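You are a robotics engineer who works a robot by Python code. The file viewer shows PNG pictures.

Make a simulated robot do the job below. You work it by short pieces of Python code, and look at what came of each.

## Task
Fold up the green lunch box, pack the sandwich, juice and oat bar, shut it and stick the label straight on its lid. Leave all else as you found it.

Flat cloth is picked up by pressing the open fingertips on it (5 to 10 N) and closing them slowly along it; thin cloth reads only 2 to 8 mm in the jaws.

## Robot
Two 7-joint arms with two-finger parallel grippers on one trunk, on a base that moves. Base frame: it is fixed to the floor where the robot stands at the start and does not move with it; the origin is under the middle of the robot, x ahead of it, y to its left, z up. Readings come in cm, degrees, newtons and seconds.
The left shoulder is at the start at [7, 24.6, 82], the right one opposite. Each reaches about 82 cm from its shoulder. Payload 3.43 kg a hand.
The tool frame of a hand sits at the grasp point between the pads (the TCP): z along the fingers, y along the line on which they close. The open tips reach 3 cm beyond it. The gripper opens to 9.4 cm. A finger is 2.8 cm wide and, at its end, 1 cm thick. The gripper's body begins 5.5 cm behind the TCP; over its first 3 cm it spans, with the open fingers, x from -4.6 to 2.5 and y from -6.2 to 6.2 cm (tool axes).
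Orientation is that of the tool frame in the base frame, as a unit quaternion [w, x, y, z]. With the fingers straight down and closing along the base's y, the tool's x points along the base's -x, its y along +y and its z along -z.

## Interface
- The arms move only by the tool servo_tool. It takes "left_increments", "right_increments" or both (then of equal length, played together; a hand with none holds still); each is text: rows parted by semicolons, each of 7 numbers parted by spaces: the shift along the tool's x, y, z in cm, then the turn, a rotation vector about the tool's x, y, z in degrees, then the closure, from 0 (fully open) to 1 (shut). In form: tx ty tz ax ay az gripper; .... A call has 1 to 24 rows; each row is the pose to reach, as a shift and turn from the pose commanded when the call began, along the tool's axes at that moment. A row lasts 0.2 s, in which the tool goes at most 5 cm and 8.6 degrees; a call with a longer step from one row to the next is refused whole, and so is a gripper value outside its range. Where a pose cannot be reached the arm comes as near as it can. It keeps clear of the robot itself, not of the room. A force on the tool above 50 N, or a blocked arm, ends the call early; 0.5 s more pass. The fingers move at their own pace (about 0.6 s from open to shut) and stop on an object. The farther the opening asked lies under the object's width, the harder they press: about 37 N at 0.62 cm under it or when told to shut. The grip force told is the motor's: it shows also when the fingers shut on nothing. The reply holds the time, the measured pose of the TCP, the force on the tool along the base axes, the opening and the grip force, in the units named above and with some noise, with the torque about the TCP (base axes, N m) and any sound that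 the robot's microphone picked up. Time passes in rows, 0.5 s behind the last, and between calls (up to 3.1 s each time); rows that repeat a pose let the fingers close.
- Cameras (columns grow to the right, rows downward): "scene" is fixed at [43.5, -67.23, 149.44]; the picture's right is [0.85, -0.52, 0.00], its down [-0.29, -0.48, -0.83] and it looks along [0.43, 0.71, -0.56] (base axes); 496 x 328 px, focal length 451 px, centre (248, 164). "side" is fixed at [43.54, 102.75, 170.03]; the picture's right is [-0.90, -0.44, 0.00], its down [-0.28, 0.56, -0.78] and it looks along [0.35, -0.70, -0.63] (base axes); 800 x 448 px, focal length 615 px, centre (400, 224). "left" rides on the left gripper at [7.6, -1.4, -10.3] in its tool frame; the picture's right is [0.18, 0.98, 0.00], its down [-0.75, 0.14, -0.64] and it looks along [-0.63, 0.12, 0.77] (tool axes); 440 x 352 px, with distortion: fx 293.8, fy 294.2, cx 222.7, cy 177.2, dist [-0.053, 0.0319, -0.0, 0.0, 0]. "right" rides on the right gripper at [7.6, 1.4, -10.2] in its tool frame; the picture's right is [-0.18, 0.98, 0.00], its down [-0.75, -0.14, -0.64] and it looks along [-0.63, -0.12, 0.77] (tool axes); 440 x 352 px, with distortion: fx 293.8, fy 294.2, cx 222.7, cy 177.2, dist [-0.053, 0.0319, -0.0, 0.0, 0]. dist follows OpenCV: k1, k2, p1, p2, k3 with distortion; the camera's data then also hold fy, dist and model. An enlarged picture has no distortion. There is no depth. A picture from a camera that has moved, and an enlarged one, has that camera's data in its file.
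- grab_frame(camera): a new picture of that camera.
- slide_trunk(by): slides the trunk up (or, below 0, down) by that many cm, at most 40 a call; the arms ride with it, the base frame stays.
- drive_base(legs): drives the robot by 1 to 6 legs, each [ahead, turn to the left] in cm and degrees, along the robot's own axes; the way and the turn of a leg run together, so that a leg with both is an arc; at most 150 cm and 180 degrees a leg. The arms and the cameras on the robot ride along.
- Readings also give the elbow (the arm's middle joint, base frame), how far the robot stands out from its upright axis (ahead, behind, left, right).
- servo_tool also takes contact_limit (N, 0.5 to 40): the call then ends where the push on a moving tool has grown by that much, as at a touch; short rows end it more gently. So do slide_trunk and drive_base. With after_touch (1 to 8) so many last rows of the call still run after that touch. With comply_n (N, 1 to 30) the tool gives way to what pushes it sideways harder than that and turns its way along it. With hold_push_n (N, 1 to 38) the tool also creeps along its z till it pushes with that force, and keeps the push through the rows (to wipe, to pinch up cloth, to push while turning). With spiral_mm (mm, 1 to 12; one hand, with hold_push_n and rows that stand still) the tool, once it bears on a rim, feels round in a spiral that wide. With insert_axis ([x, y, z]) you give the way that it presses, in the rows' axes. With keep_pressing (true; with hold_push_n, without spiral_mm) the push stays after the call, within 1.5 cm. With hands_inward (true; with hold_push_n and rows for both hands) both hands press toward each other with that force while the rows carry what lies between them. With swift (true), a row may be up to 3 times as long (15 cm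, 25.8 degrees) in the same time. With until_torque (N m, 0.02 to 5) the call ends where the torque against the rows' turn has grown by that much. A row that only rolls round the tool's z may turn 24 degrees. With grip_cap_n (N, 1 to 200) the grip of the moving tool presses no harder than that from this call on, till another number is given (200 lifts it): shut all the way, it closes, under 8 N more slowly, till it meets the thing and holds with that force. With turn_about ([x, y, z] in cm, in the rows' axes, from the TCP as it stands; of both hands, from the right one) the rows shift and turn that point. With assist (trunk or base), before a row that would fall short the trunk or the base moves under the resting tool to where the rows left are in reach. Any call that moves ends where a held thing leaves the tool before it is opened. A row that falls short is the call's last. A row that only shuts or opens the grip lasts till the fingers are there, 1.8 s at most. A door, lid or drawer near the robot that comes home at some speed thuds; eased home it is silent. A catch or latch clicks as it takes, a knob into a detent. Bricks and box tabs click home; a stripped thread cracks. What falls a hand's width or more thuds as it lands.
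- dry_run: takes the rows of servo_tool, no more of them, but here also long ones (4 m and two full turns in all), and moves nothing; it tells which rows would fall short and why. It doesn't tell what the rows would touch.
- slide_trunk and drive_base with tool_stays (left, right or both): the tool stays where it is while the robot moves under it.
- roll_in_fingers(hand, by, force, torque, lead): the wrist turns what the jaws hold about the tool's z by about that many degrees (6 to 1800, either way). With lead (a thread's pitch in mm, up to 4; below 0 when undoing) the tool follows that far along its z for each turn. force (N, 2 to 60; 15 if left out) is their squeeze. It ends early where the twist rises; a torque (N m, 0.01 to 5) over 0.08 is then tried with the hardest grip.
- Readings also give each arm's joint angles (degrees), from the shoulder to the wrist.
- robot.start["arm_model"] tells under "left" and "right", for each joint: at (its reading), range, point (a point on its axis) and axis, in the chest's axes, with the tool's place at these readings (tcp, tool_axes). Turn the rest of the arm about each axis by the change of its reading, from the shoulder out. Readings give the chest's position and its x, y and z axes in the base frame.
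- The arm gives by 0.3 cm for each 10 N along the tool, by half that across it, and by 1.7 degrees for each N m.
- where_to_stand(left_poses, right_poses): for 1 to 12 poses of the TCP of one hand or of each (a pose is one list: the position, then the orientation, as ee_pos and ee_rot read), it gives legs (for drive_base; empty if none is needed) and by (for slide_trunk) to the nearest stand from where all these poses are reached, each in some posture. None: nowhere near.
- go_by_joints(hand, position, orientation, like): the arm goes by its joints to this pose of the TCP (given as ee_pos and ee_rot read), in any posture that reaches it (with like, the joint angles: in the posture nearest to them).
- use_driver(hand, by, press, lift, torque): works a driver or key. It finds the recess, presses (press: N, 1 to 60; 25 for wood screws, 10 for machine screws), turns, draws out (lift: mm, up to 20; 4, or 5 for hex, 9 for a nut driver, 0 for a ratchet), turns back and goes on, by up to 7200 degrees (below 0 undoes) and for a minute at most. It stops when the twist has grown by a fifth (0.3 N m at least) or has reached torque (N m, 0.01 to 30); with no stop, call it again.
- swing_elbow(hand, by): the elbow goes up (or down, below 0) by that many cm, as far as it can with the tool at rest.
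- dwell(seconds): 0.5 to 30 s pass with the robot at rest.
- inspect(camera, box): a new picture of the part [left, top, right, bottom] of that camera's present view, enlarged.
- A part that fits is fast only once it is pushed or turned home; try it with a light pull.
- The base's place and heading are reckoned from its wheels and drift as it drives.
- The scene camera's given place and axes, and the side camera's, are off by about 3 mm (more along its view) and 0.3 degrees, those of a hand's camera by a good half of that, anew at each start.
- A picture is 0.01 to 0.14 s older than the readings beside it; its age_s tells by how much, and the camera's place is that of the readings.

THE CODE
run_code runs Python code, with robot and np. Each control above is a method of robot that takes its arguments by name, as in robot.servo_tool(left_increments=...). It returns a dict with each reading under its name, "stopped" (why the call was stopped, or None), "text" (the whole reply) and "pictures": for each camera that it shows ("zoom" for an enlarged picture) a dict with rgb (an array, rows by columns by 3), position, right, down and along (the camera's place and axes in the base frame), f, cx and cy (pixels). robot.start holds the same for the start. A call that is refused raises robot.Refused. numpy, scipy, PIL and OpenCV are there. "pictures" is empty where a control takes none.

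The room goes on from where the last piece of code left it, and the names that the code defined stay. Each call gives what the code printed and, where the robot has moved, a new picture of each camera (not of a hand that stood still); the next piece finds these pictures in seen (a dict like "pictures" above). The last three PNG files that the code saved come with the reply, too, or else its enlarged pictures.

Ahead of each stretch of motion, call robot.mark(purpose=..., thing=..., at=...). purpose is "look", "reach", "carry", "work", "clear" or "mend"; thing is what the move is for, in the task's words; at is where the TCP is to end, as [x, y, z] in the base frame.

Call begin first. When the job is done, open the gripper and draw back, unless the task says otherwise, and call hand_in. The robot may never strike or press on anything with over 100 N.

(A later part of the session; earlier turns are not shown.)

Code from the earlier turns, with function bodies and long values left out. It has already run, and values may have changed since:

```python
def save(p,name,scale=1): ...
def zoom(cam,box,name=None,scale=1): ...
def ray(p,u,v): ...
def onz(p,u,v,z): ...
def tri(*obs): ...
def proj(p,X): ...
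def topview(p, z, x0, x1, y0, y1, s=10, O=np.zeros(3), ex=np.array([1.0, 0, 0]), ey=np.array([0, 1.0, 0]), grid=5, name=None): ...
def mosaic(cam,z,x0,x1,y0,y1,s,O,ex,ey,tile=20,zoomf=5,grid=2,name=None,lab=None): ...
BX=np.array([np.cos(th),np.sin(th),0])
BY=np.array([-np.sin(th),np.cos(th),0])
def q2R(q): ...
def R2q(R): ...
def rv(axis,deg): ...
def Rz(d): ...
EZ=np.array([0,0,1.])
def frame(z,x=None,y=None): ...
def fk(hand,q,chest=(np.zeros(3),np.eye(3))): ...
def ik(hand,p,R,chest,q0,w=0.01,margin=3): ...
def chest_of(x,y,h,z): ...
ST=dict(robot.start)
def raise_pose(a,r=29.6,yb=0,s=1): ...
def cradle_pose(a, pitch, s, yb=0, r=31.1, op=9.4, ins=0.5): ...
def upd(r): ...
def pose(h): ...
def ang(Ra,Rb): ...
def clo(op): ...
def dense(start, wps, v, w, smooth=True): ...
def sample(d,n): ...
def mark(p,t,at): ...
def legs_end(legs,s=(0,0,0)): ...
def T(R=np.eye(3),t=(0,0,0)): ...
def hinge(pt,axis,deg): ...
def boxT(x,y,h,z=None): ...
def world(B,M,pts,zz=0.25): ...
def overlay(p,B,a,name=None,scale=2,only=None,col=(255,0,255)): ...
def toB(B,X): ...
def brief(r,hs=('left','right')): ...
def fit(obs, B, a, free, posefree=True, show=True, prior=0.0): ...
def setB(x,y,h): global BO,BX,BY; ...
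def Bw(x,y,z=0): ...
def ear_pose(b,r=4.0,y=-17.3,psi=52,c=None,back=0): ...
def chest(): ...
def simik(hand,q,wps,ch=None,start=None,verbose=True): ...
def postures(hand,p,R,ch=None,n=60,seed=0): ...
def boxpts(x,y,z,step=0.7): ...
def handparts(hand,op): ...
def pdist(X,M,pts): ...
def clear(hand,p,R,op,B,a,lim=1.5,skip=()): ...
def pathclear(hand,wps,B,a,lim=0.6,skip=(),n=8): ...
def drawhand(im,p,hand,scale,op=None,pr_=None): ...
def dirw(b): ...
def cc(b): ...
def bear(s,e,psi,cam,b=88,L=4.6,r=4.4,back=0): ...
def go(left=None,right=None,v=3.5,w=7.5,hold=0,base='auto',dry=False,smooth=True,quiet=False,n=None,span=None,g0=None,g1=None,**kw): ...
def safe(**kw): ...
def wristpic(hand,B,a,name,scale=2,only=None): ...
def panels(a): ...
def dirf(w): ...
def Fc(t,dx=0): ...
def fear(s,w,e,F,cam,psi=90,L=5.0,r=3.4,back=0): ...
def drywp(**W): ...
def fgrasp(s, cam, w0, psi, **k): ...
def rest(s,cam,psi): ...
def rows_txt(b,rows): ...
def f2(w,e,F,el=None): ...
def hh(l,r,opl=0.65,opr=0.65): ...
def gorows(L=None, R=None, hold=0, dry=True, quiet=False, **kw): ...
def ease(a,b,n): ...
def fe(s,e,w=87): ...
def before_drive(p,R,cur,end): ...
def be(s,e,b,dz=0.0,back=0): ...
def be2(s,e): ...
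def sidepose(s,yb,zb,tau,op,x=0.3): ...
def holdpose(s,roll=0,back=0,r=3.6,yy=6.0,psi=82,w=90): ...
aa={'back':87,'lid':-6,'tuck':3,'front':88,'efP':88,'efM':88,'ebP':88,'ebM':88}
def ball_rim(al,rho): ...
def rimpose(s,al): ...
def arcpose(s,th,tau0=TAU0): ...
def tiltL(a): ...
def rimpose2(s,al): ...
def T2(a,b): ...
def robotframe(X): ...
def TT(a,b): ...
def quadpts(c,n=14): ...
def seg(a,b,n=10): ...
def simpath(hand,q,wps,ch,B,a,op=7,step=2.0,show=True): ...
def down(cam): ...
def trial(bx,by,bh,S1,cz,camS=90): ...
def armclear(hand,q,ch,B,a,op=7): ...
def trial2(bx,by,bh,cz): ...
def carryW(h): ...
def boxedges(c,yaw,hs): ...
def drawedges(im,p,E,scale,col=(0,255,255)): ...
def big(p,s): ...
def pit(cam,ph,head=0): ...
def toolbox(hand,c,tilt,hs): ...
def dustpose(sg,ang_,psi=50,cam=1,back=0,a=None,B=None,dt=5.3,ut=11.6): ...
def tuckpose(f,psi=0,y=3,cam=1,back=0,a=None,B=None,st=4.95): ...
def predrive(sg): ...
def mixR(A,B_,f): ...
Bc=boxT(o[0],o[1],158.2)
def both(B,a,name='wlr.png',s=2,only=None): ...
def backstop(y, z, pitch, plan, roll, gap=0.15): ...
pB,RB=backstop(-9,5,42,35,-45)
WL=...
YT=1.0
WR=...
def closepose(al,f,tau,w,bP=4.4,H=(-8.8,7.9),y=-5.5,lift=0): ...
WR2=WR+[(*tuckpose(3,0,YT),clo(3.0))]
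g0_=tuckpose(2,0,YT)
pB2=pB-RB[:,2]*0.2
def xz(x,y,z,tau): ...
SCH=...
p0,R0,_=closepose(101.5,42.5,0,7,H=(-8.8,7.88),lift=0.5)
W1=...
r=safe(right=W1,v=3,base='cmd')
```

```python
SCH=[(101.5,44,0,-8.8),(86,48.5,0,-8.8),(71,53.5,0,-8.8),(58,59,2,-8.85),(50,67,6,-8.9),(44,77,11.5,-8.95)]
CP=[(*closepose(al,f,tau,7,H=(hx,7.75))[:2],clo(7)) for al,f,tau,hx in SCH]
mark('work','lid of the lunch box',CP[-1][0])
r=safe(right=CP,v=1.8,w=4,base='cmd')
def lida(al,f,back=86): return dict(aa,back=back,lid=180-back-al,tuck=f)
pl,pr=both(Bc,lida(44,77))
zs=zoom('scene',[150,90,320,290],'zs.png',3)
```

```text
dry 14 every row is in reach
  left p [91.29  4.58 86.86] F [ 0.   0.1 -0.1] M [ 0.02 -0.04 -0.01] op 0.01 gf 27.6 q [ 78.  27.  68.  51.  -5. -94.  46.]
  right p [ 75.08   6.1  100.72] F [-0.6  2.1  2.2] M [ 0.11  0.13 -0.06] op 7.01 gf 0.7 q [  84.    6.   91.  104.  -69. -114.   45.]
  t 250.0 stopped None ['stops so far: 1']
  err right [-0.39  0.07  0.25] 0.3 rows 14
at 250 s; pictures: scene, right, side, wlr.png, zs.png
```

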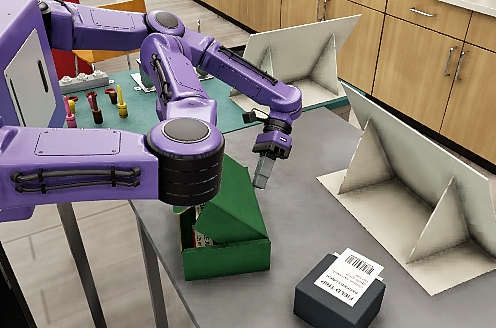

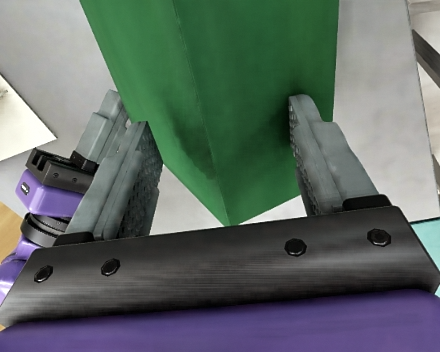

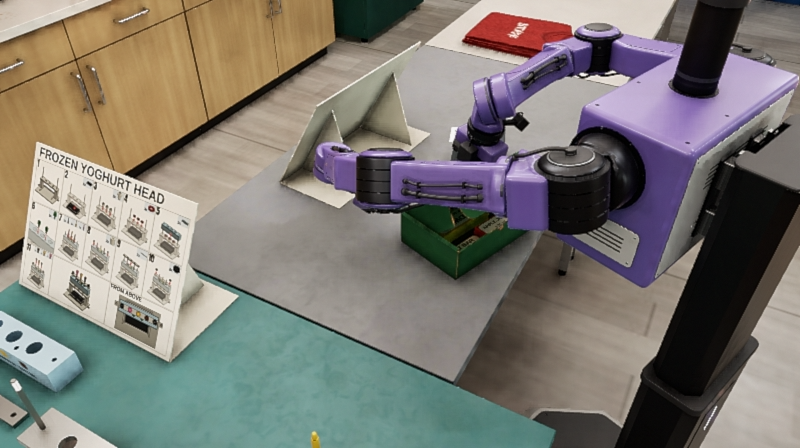

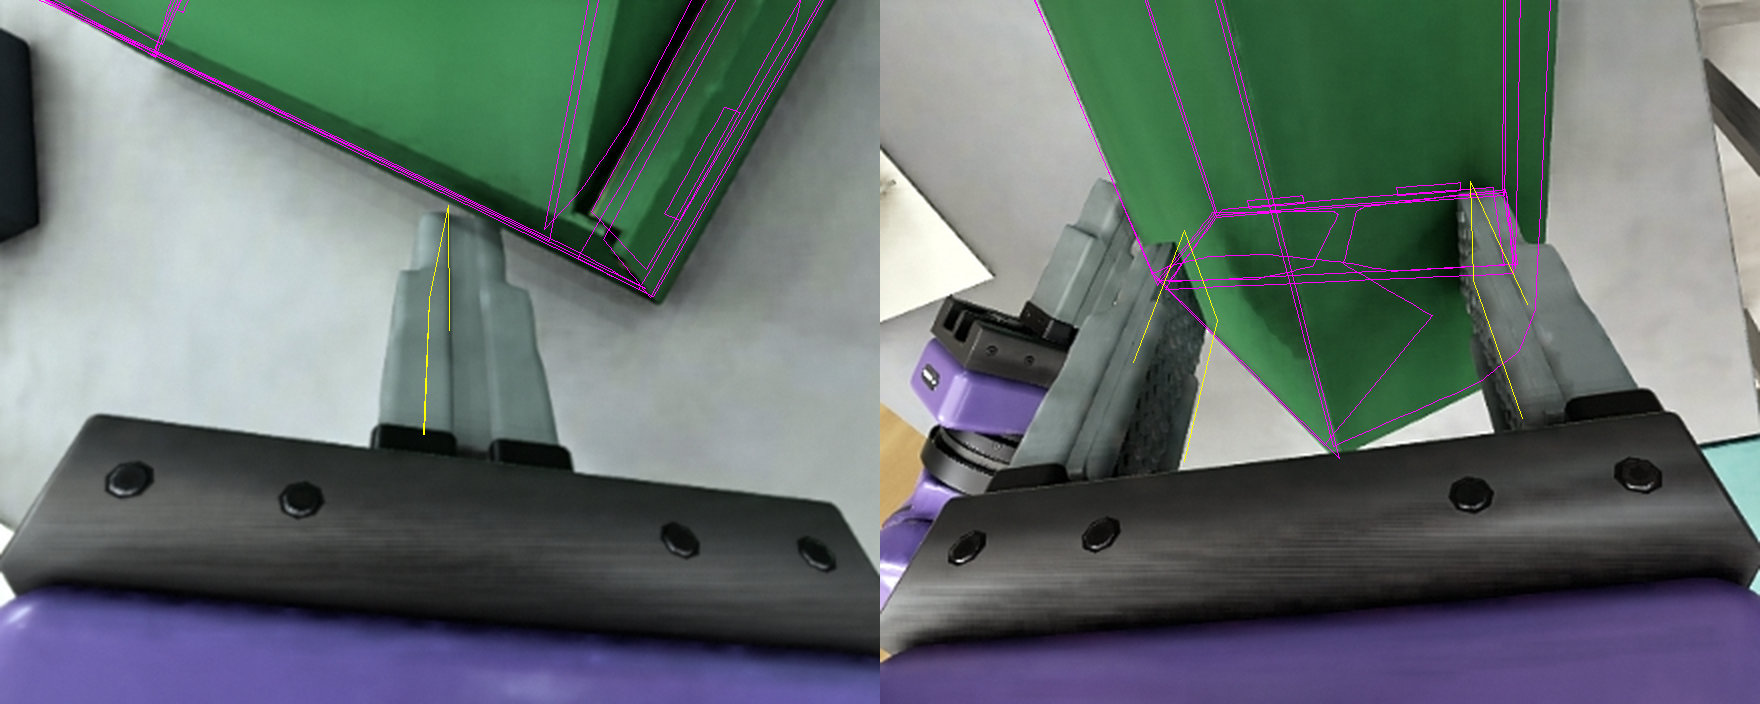

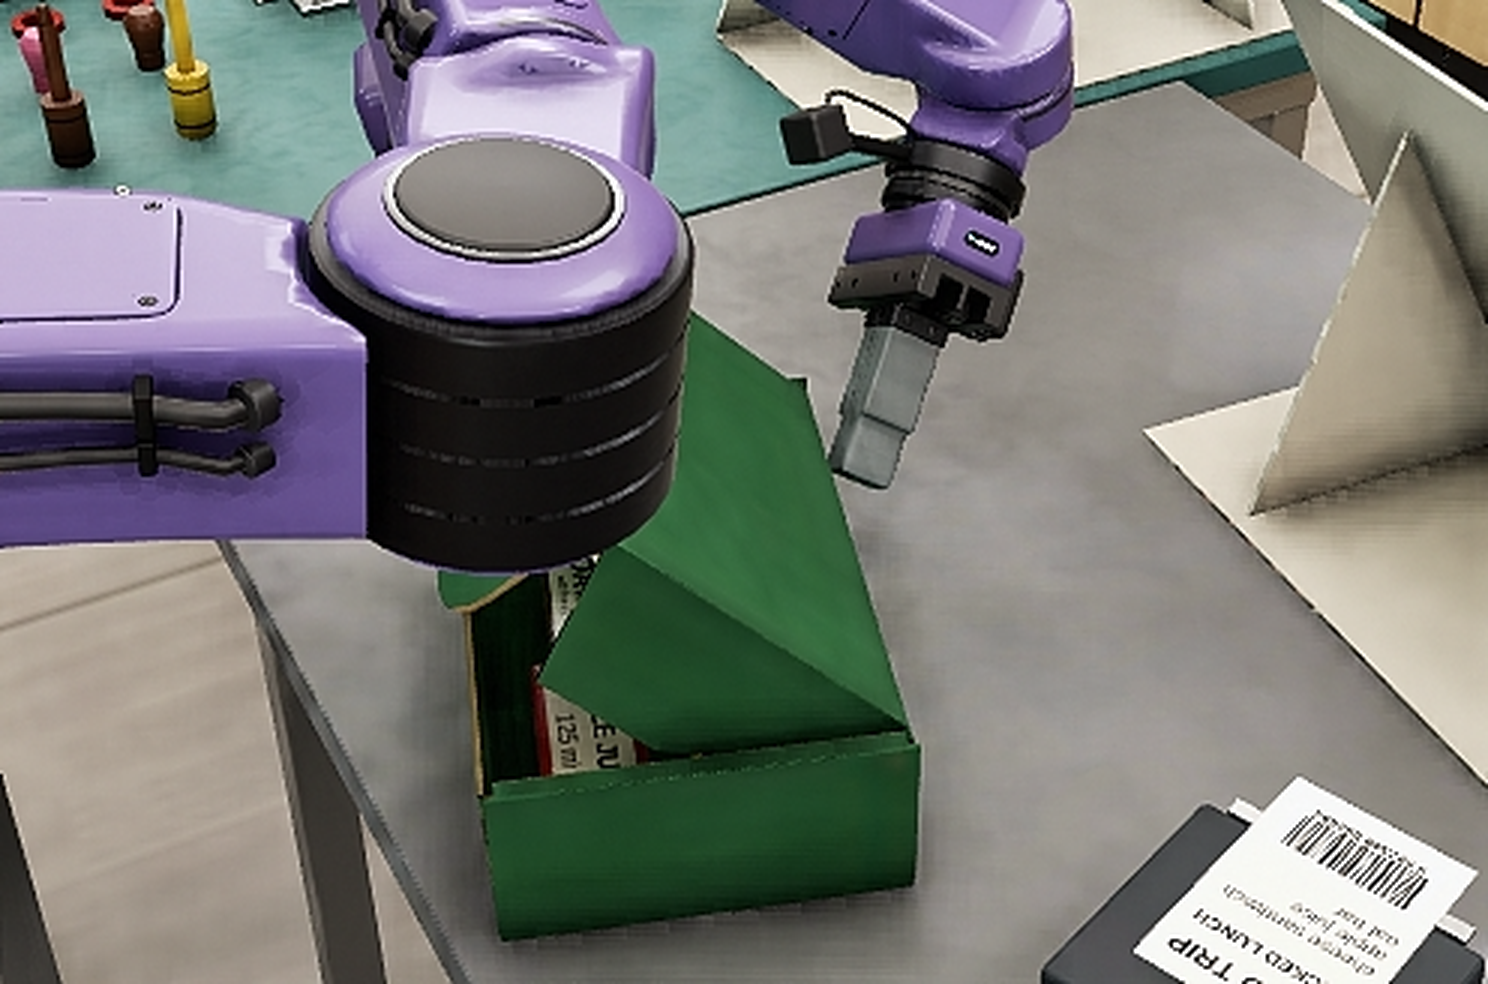

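```python
def cp(al,f,tau,hx,w=7,dx=-0.3,dz=-0.1):
    p,R,i=closepose(al,f,tau,w,H=(hx,7.75));return (p+BX*dx+EZ*dz,R,clo(w))
CP=[cp(37,91,16.5,-9.0,dx=-0.15,dz=0),cp(32,98.5,19,-9.05),cp(28,100,19,-9.05)]
mark('work','tuck flap of the lid',CP[-1][0])
r=safe(right=CP,v=1.0,w=3,base='cmd')
pl,pr=both(Bc,lida(28,100,85))
zs=zoom('scene',[160,170,280,290]);overlay(zs,boxT(77.25,-0.3,158,80.45),lida(28,100,85),'zs.png',3,only=['front','tuck','lid','sP','duP'])
zb=zoom('side',[395,175,545,285]);overlay(zb,boxT(77.25,-0.3,158,80.45),lida(28,100,85),'zb.png',2,only=['front','tuck','lid','sM','duM'])
```

```text
dry 7 every row is in reach
  left p [91.48  4.54 86.88] F [2.7 0.1 0.8] M [ 0.   -0.02  0.01] op 0.01 gf 27.6 q [ 78.  27.  68.  51.  -5. -94.  46.]
  right p [74.82  6.25 95.36] F [-3.7  1.7  2.1] M [ 0.08  0.17 -0.02] op 7.02 gf 1.6 q [  78.    5.   85.  106.  -85. -111.   48.]
  t 251.8 stopped None ['stops so far: 1']
  err right [-0.18  0.03  0.2 ] 0.4 rows 7
at 252 s; pictures: scene, right, side, wlr.png, zs.png, zb.png
```

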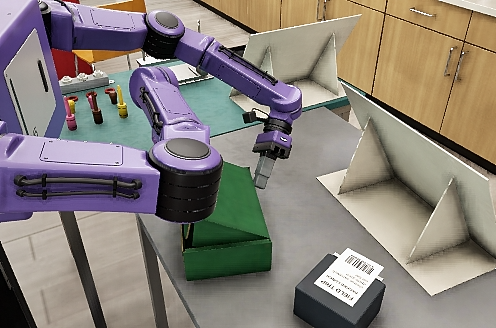

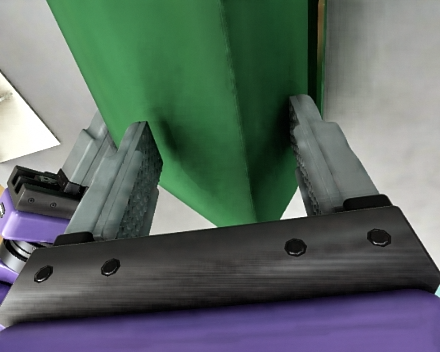

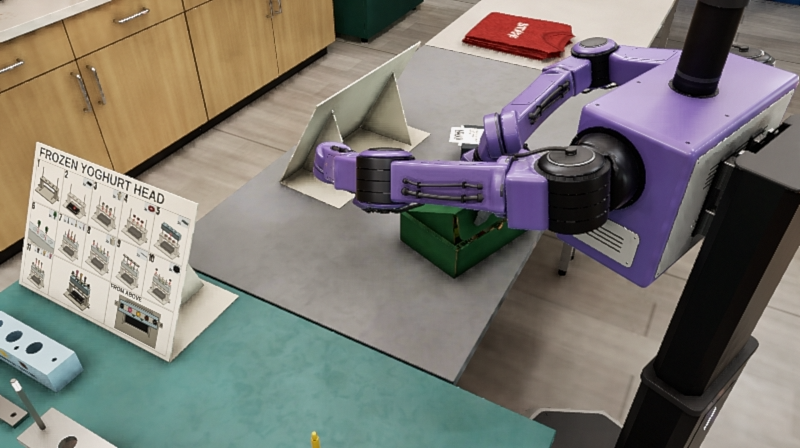

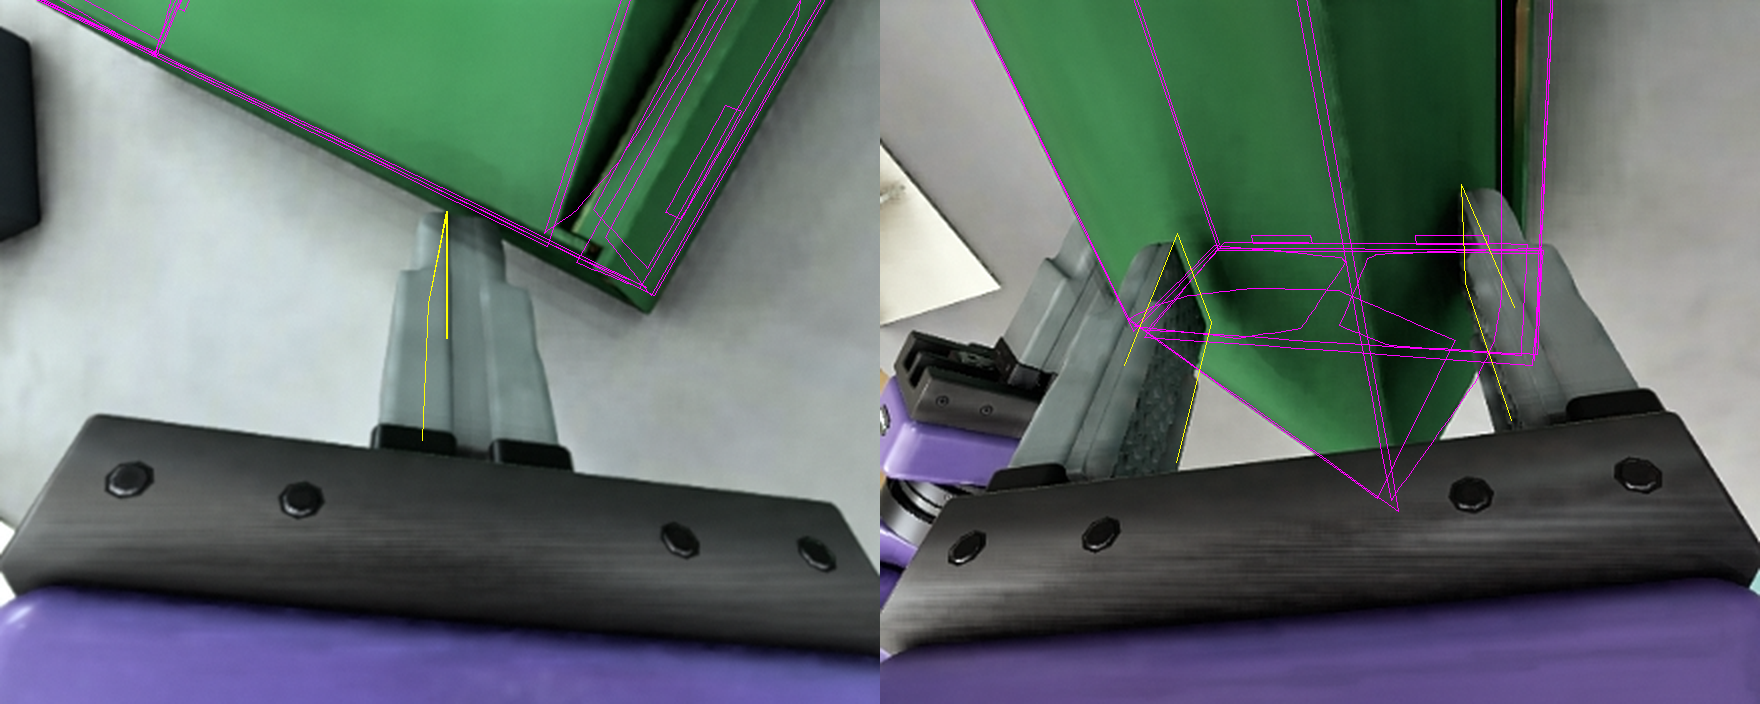

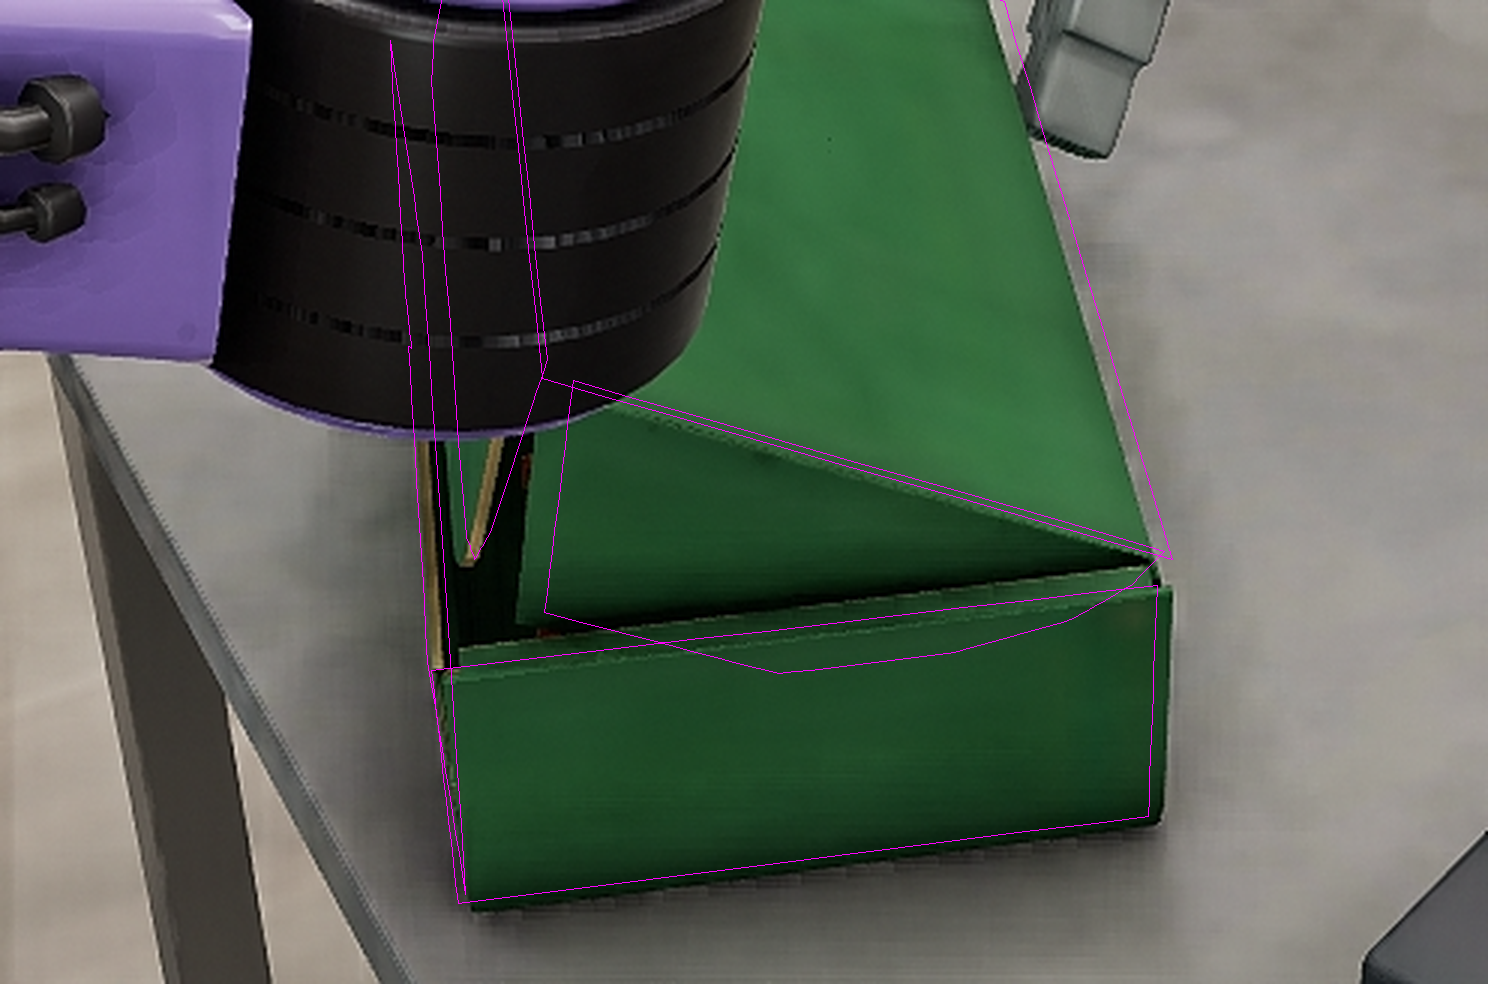

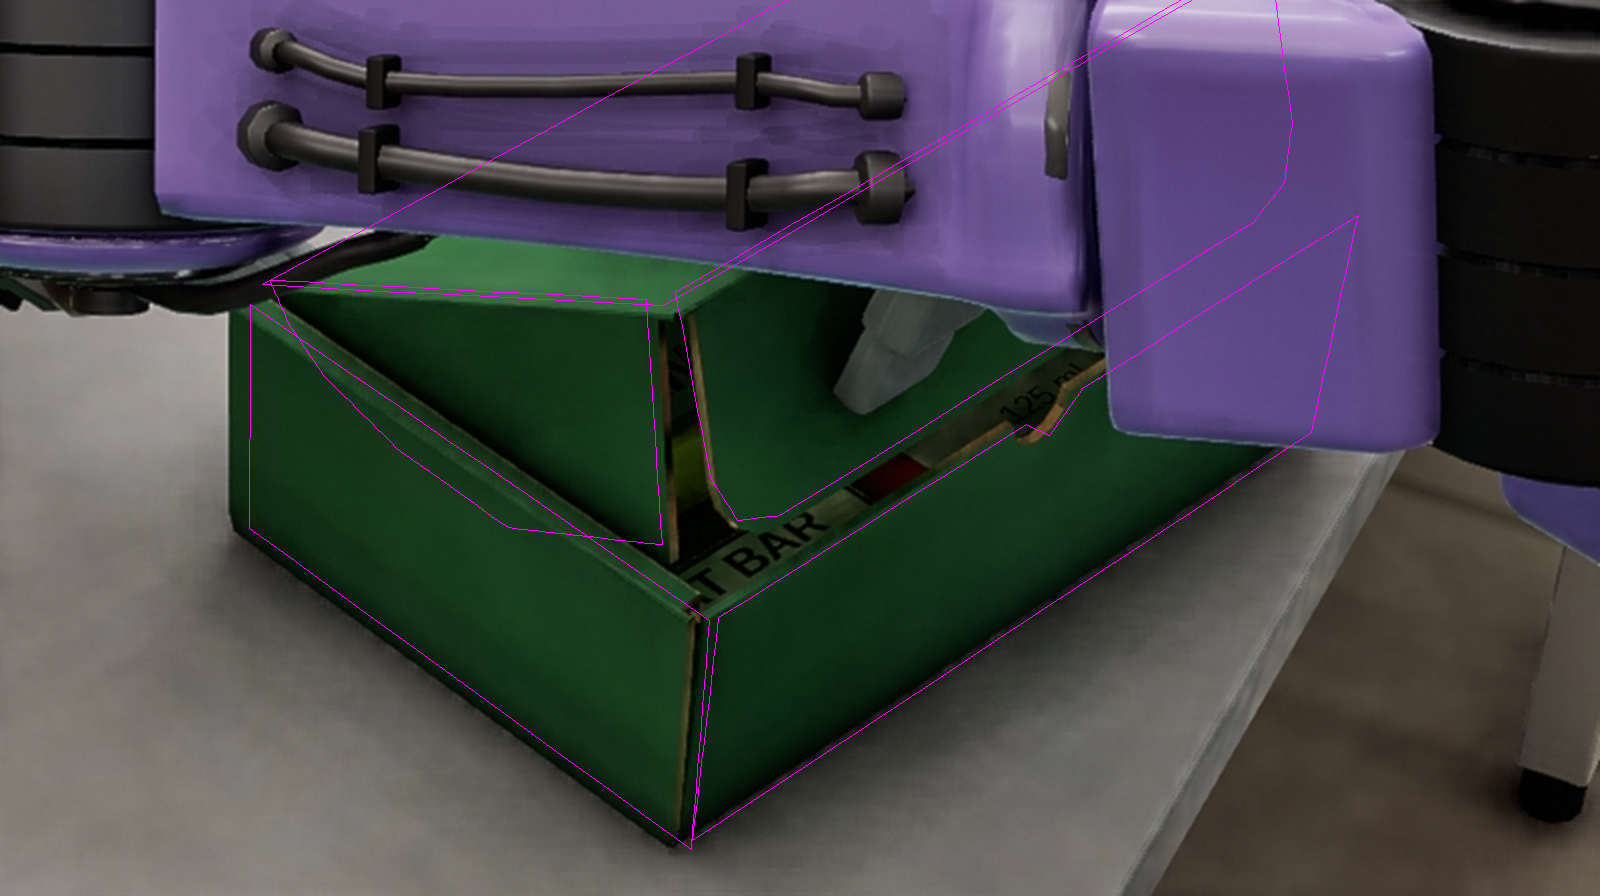

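```python
def Apose(xA,zA,tau,w,y=-5.5):
    t=np.radians(tau);e=np.array([np.cos(t),-np.sin(t)]);z=np.array([-np.sin(t),-np.cos(t)]);tcp=np.array([xA,zA])+e*w/2-3*z
    return (*xz(tcp[0],y,tcp[1],tau),clo(w))
CP=[cp(25,100.5,19,-9.05,dx=-0.4),cp(21,100.5,18,-9.05,dx=-0.4)]
p,R,_=CP[-1];print(toB(Bc,p+R[:,2]*3+R[:,1]*3.5),toB(Bc,p+R[:,2]*3-R[:,1]*3.5))
mark('work','tuck flap of the lid',CP[-1][0])
r=safe(right=CP,v=0.6,w=3,base='cmd',contact_limit=7)
pl,pr=both(Bc,lida(20.5,100,85))
zs=zoom('scene',[160,170,280,290],'zs.png',3)
zb=zoom('side',[395,175,545,285],'zb.png',2)
```

```text
[ 6.76 -5.5   9.21] [ 0.11 -5.5  11.37]
dry 5 every row is in reach
  left p [91.49  4.53 86.88] F [ 2.  -0.9  1.3] M [-0.02  0.    0.01] op 0.01 gf 28.2 q [ 78.  26.  68.  51.  -5. -94.  46.]
  right p [74.7   6.26 93.32] F [-3.4  1.6  0.7] M [ 0.07  0.18 -0.01] op 7.02 gf 1.8 q [  76.    5.   84.  105.  -88. -110.   47.]
  t 253.3 stopped None ['stops so far: 1']
  err right [-0.21  0.    0.17] 0.1 rows 5
at 253 s; pictures: scene, right, side, wlr.png, zs.png, zb.png
```

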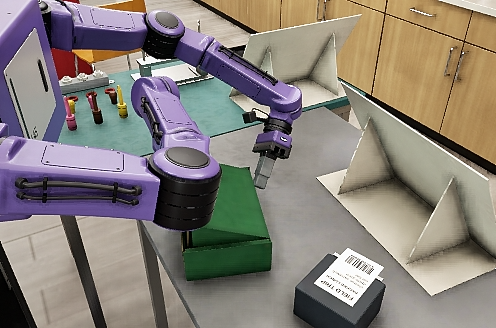

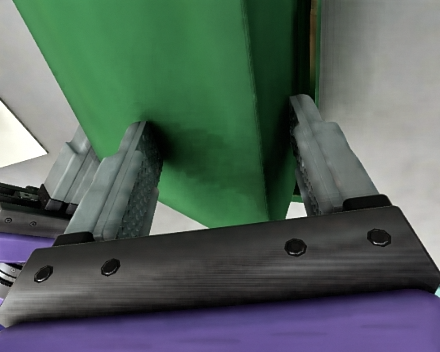

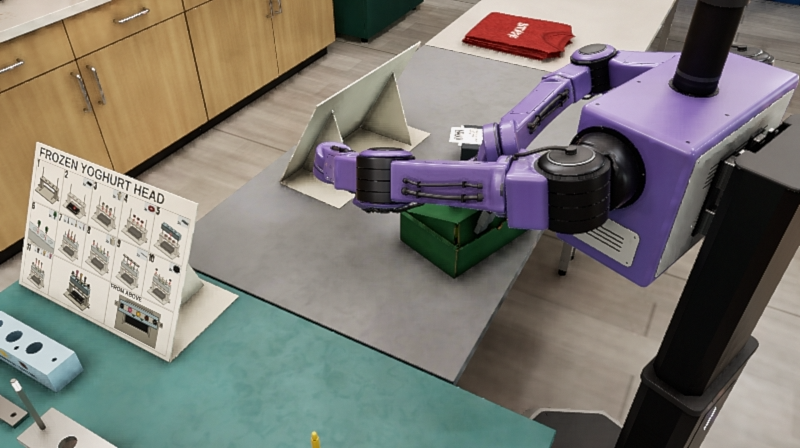

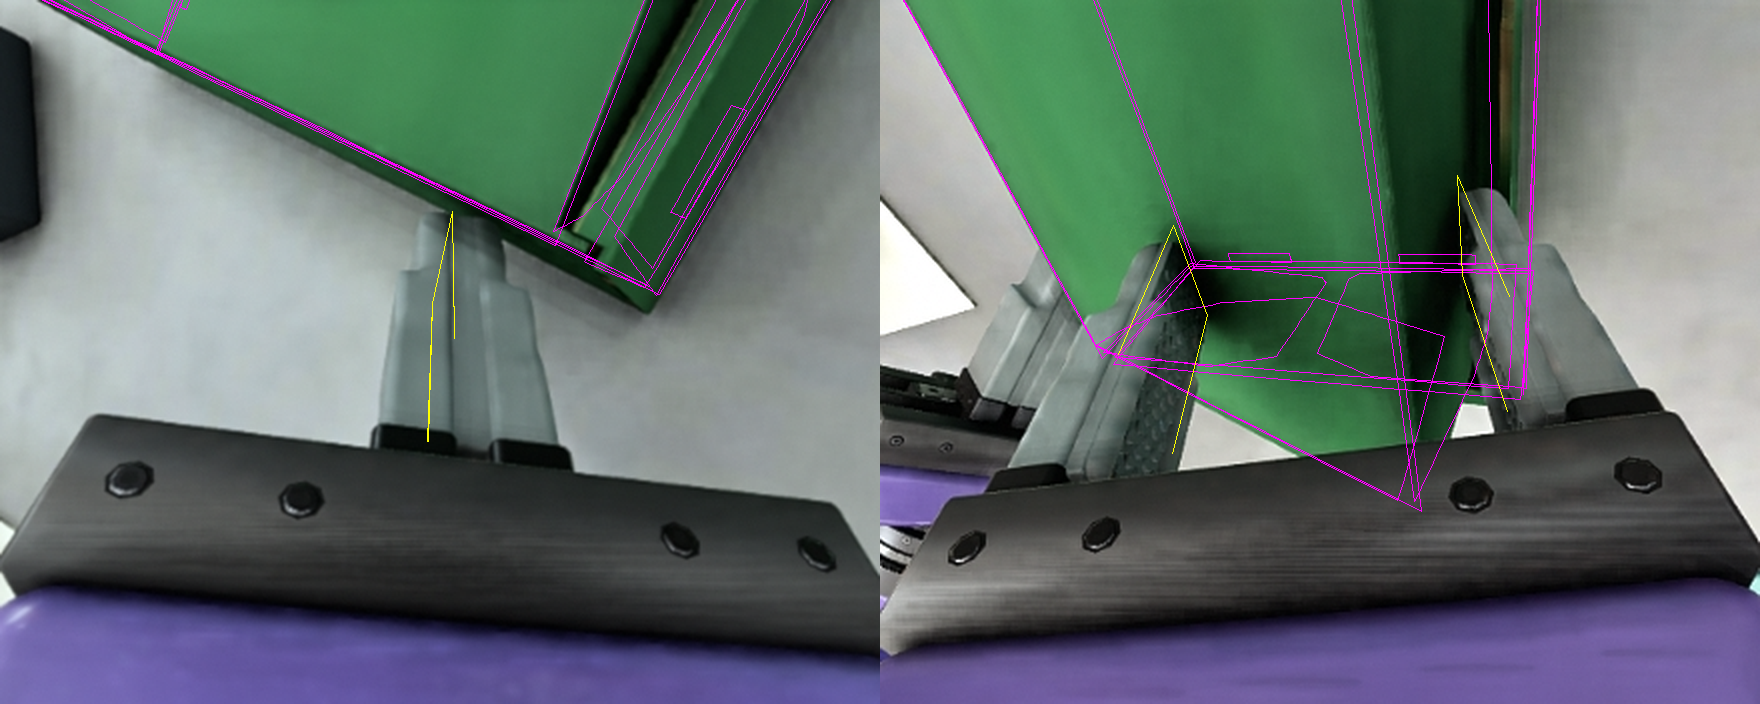

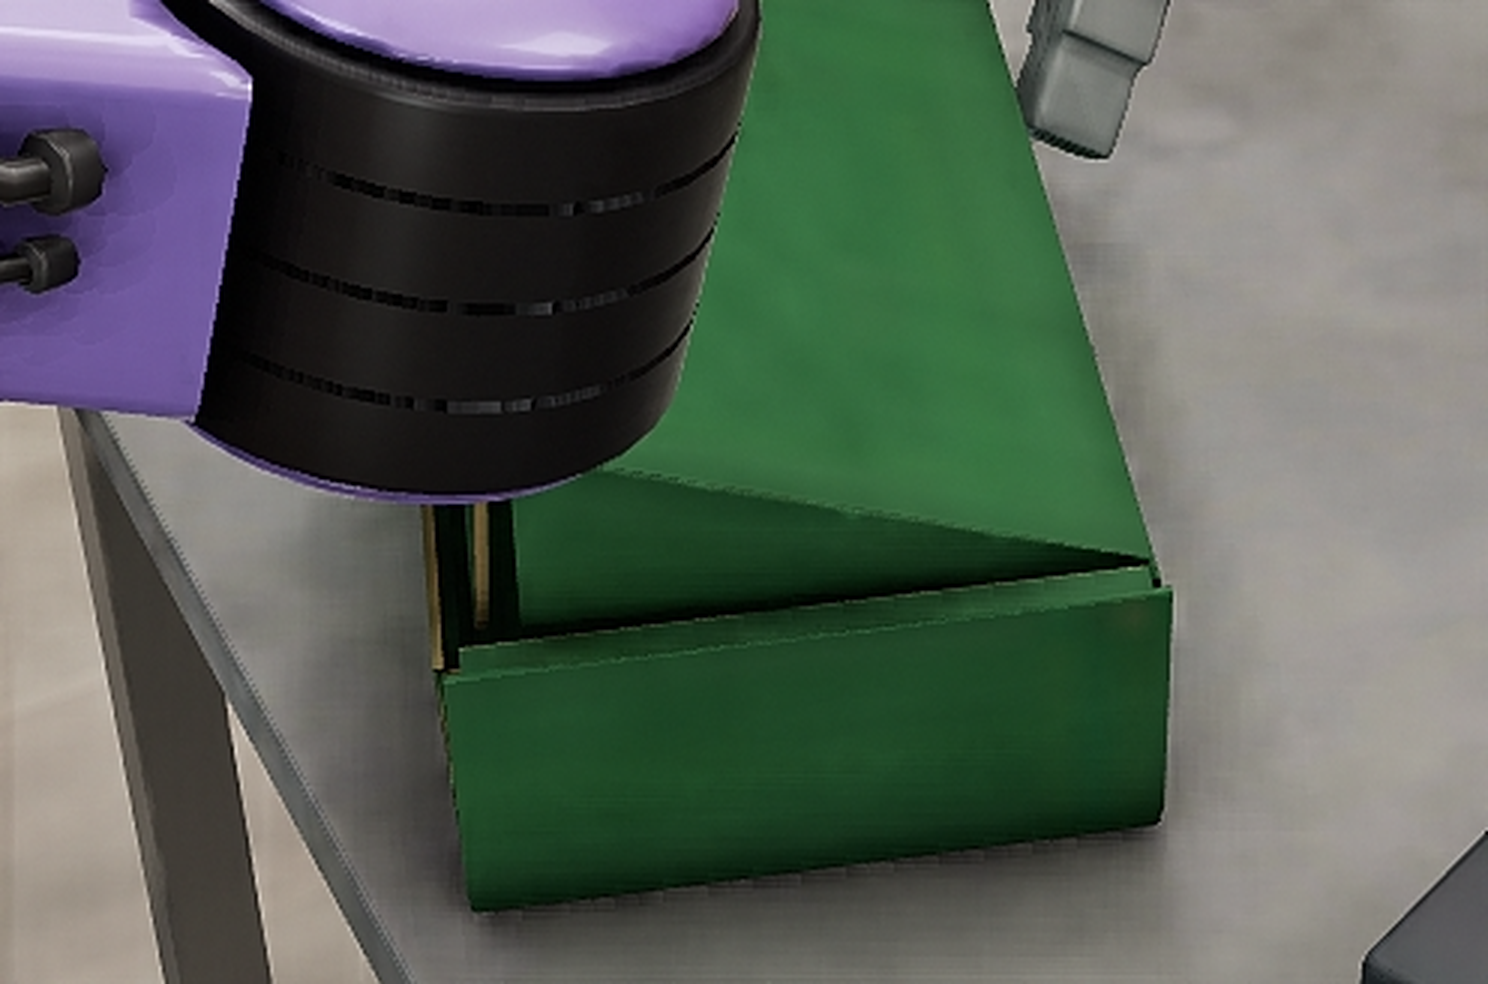

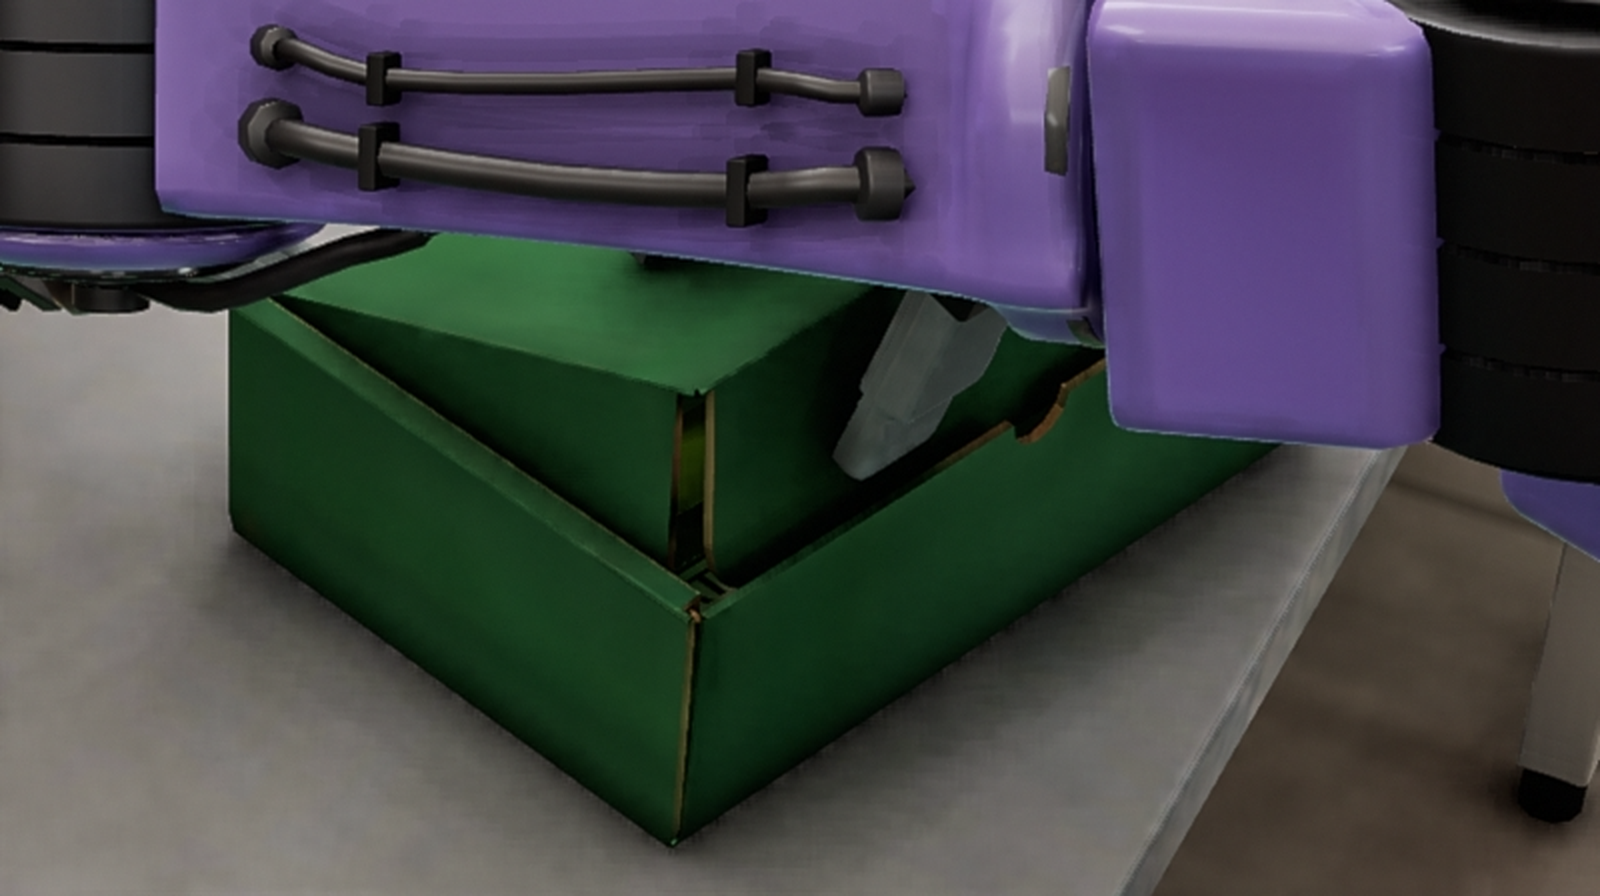

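```python
rows=[Apose(0.15,11.1,17.3,7.15),Apose(0.2,10.9,16.5,7.6),Apose(0.28,10.75,15.5,8.2),Apose(0.35,10.6,14.2,8.85),Apose(0.42,10.4,13,9.4),Apose(0.52,10.0,12,9.4),Apose(0.62,9.4,11,9.4),Apose(0.7,8.9,10.3,9.4),Apose(0.74,8.6,10,9.4)]
mark('work','lid of the lunch box',Apose(0.78,7.8,10,9.4)[0])
r=gorows(None,rows)
if not r['stopped'] and np.linalg.norm(ST['right_force'])<14:
    r=go(right=[Apose(0.78,7.3,10,9.4)],v=0.25,base='cmd',contact_limit=9)
p,R=pose('right');print('A',toB(Bc,p+R[:,2]*3-R[:,1]*4.7))
zs=zoom('scene',[160,170,280,290],'zs.png',3)
zb=zoom('side',[395,175,545,285],'zb.png',2)
```

```text
left p [91.47  4.53 86.88] F [0.2 0.  0.4] M [0.02 0.   0.03] op 0.01 gf 26.9 q [ 78.  27.  68.  51.  -5. -94.  46.]
  right p [73.44  6.69 90.94] F [0.2 0.1 3.1] M [-0.02 -0.18 -0.02] op 9.38 gf 0.0 q [  73.    5.   84.  102.  -85. -107.   42.]
  t 255.5 stopped None ['stops so far: 1']
  err right [-0.05 -0.14  0.2 ] 0.4 rows 9
  left p [91.43  4.54 86.89] F [-0.2 -0.2  0. ] M [ 0.03 -0.02  0.05] op 0.01 gf 28.0 q [ 78.  26.  68.  51.  -5. -94.  46.]
  right p [73.2   6.75 89.96] F [-0.1  0.5  6.6] M [-0.12 -0.37 -0.03] op 9.38 gf 0.1 q [  71.    5.   83.  102.  -87. -106.   42.]
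  t 257.1 stopped None ['stops so far: 1']
  err right [-0.25 -0.09  0.52] 0.7 rows 7
A [ 0.95 -5.31  7.88]
at 257 s; pictures: scene, right, side, zs.png, zb.png
```

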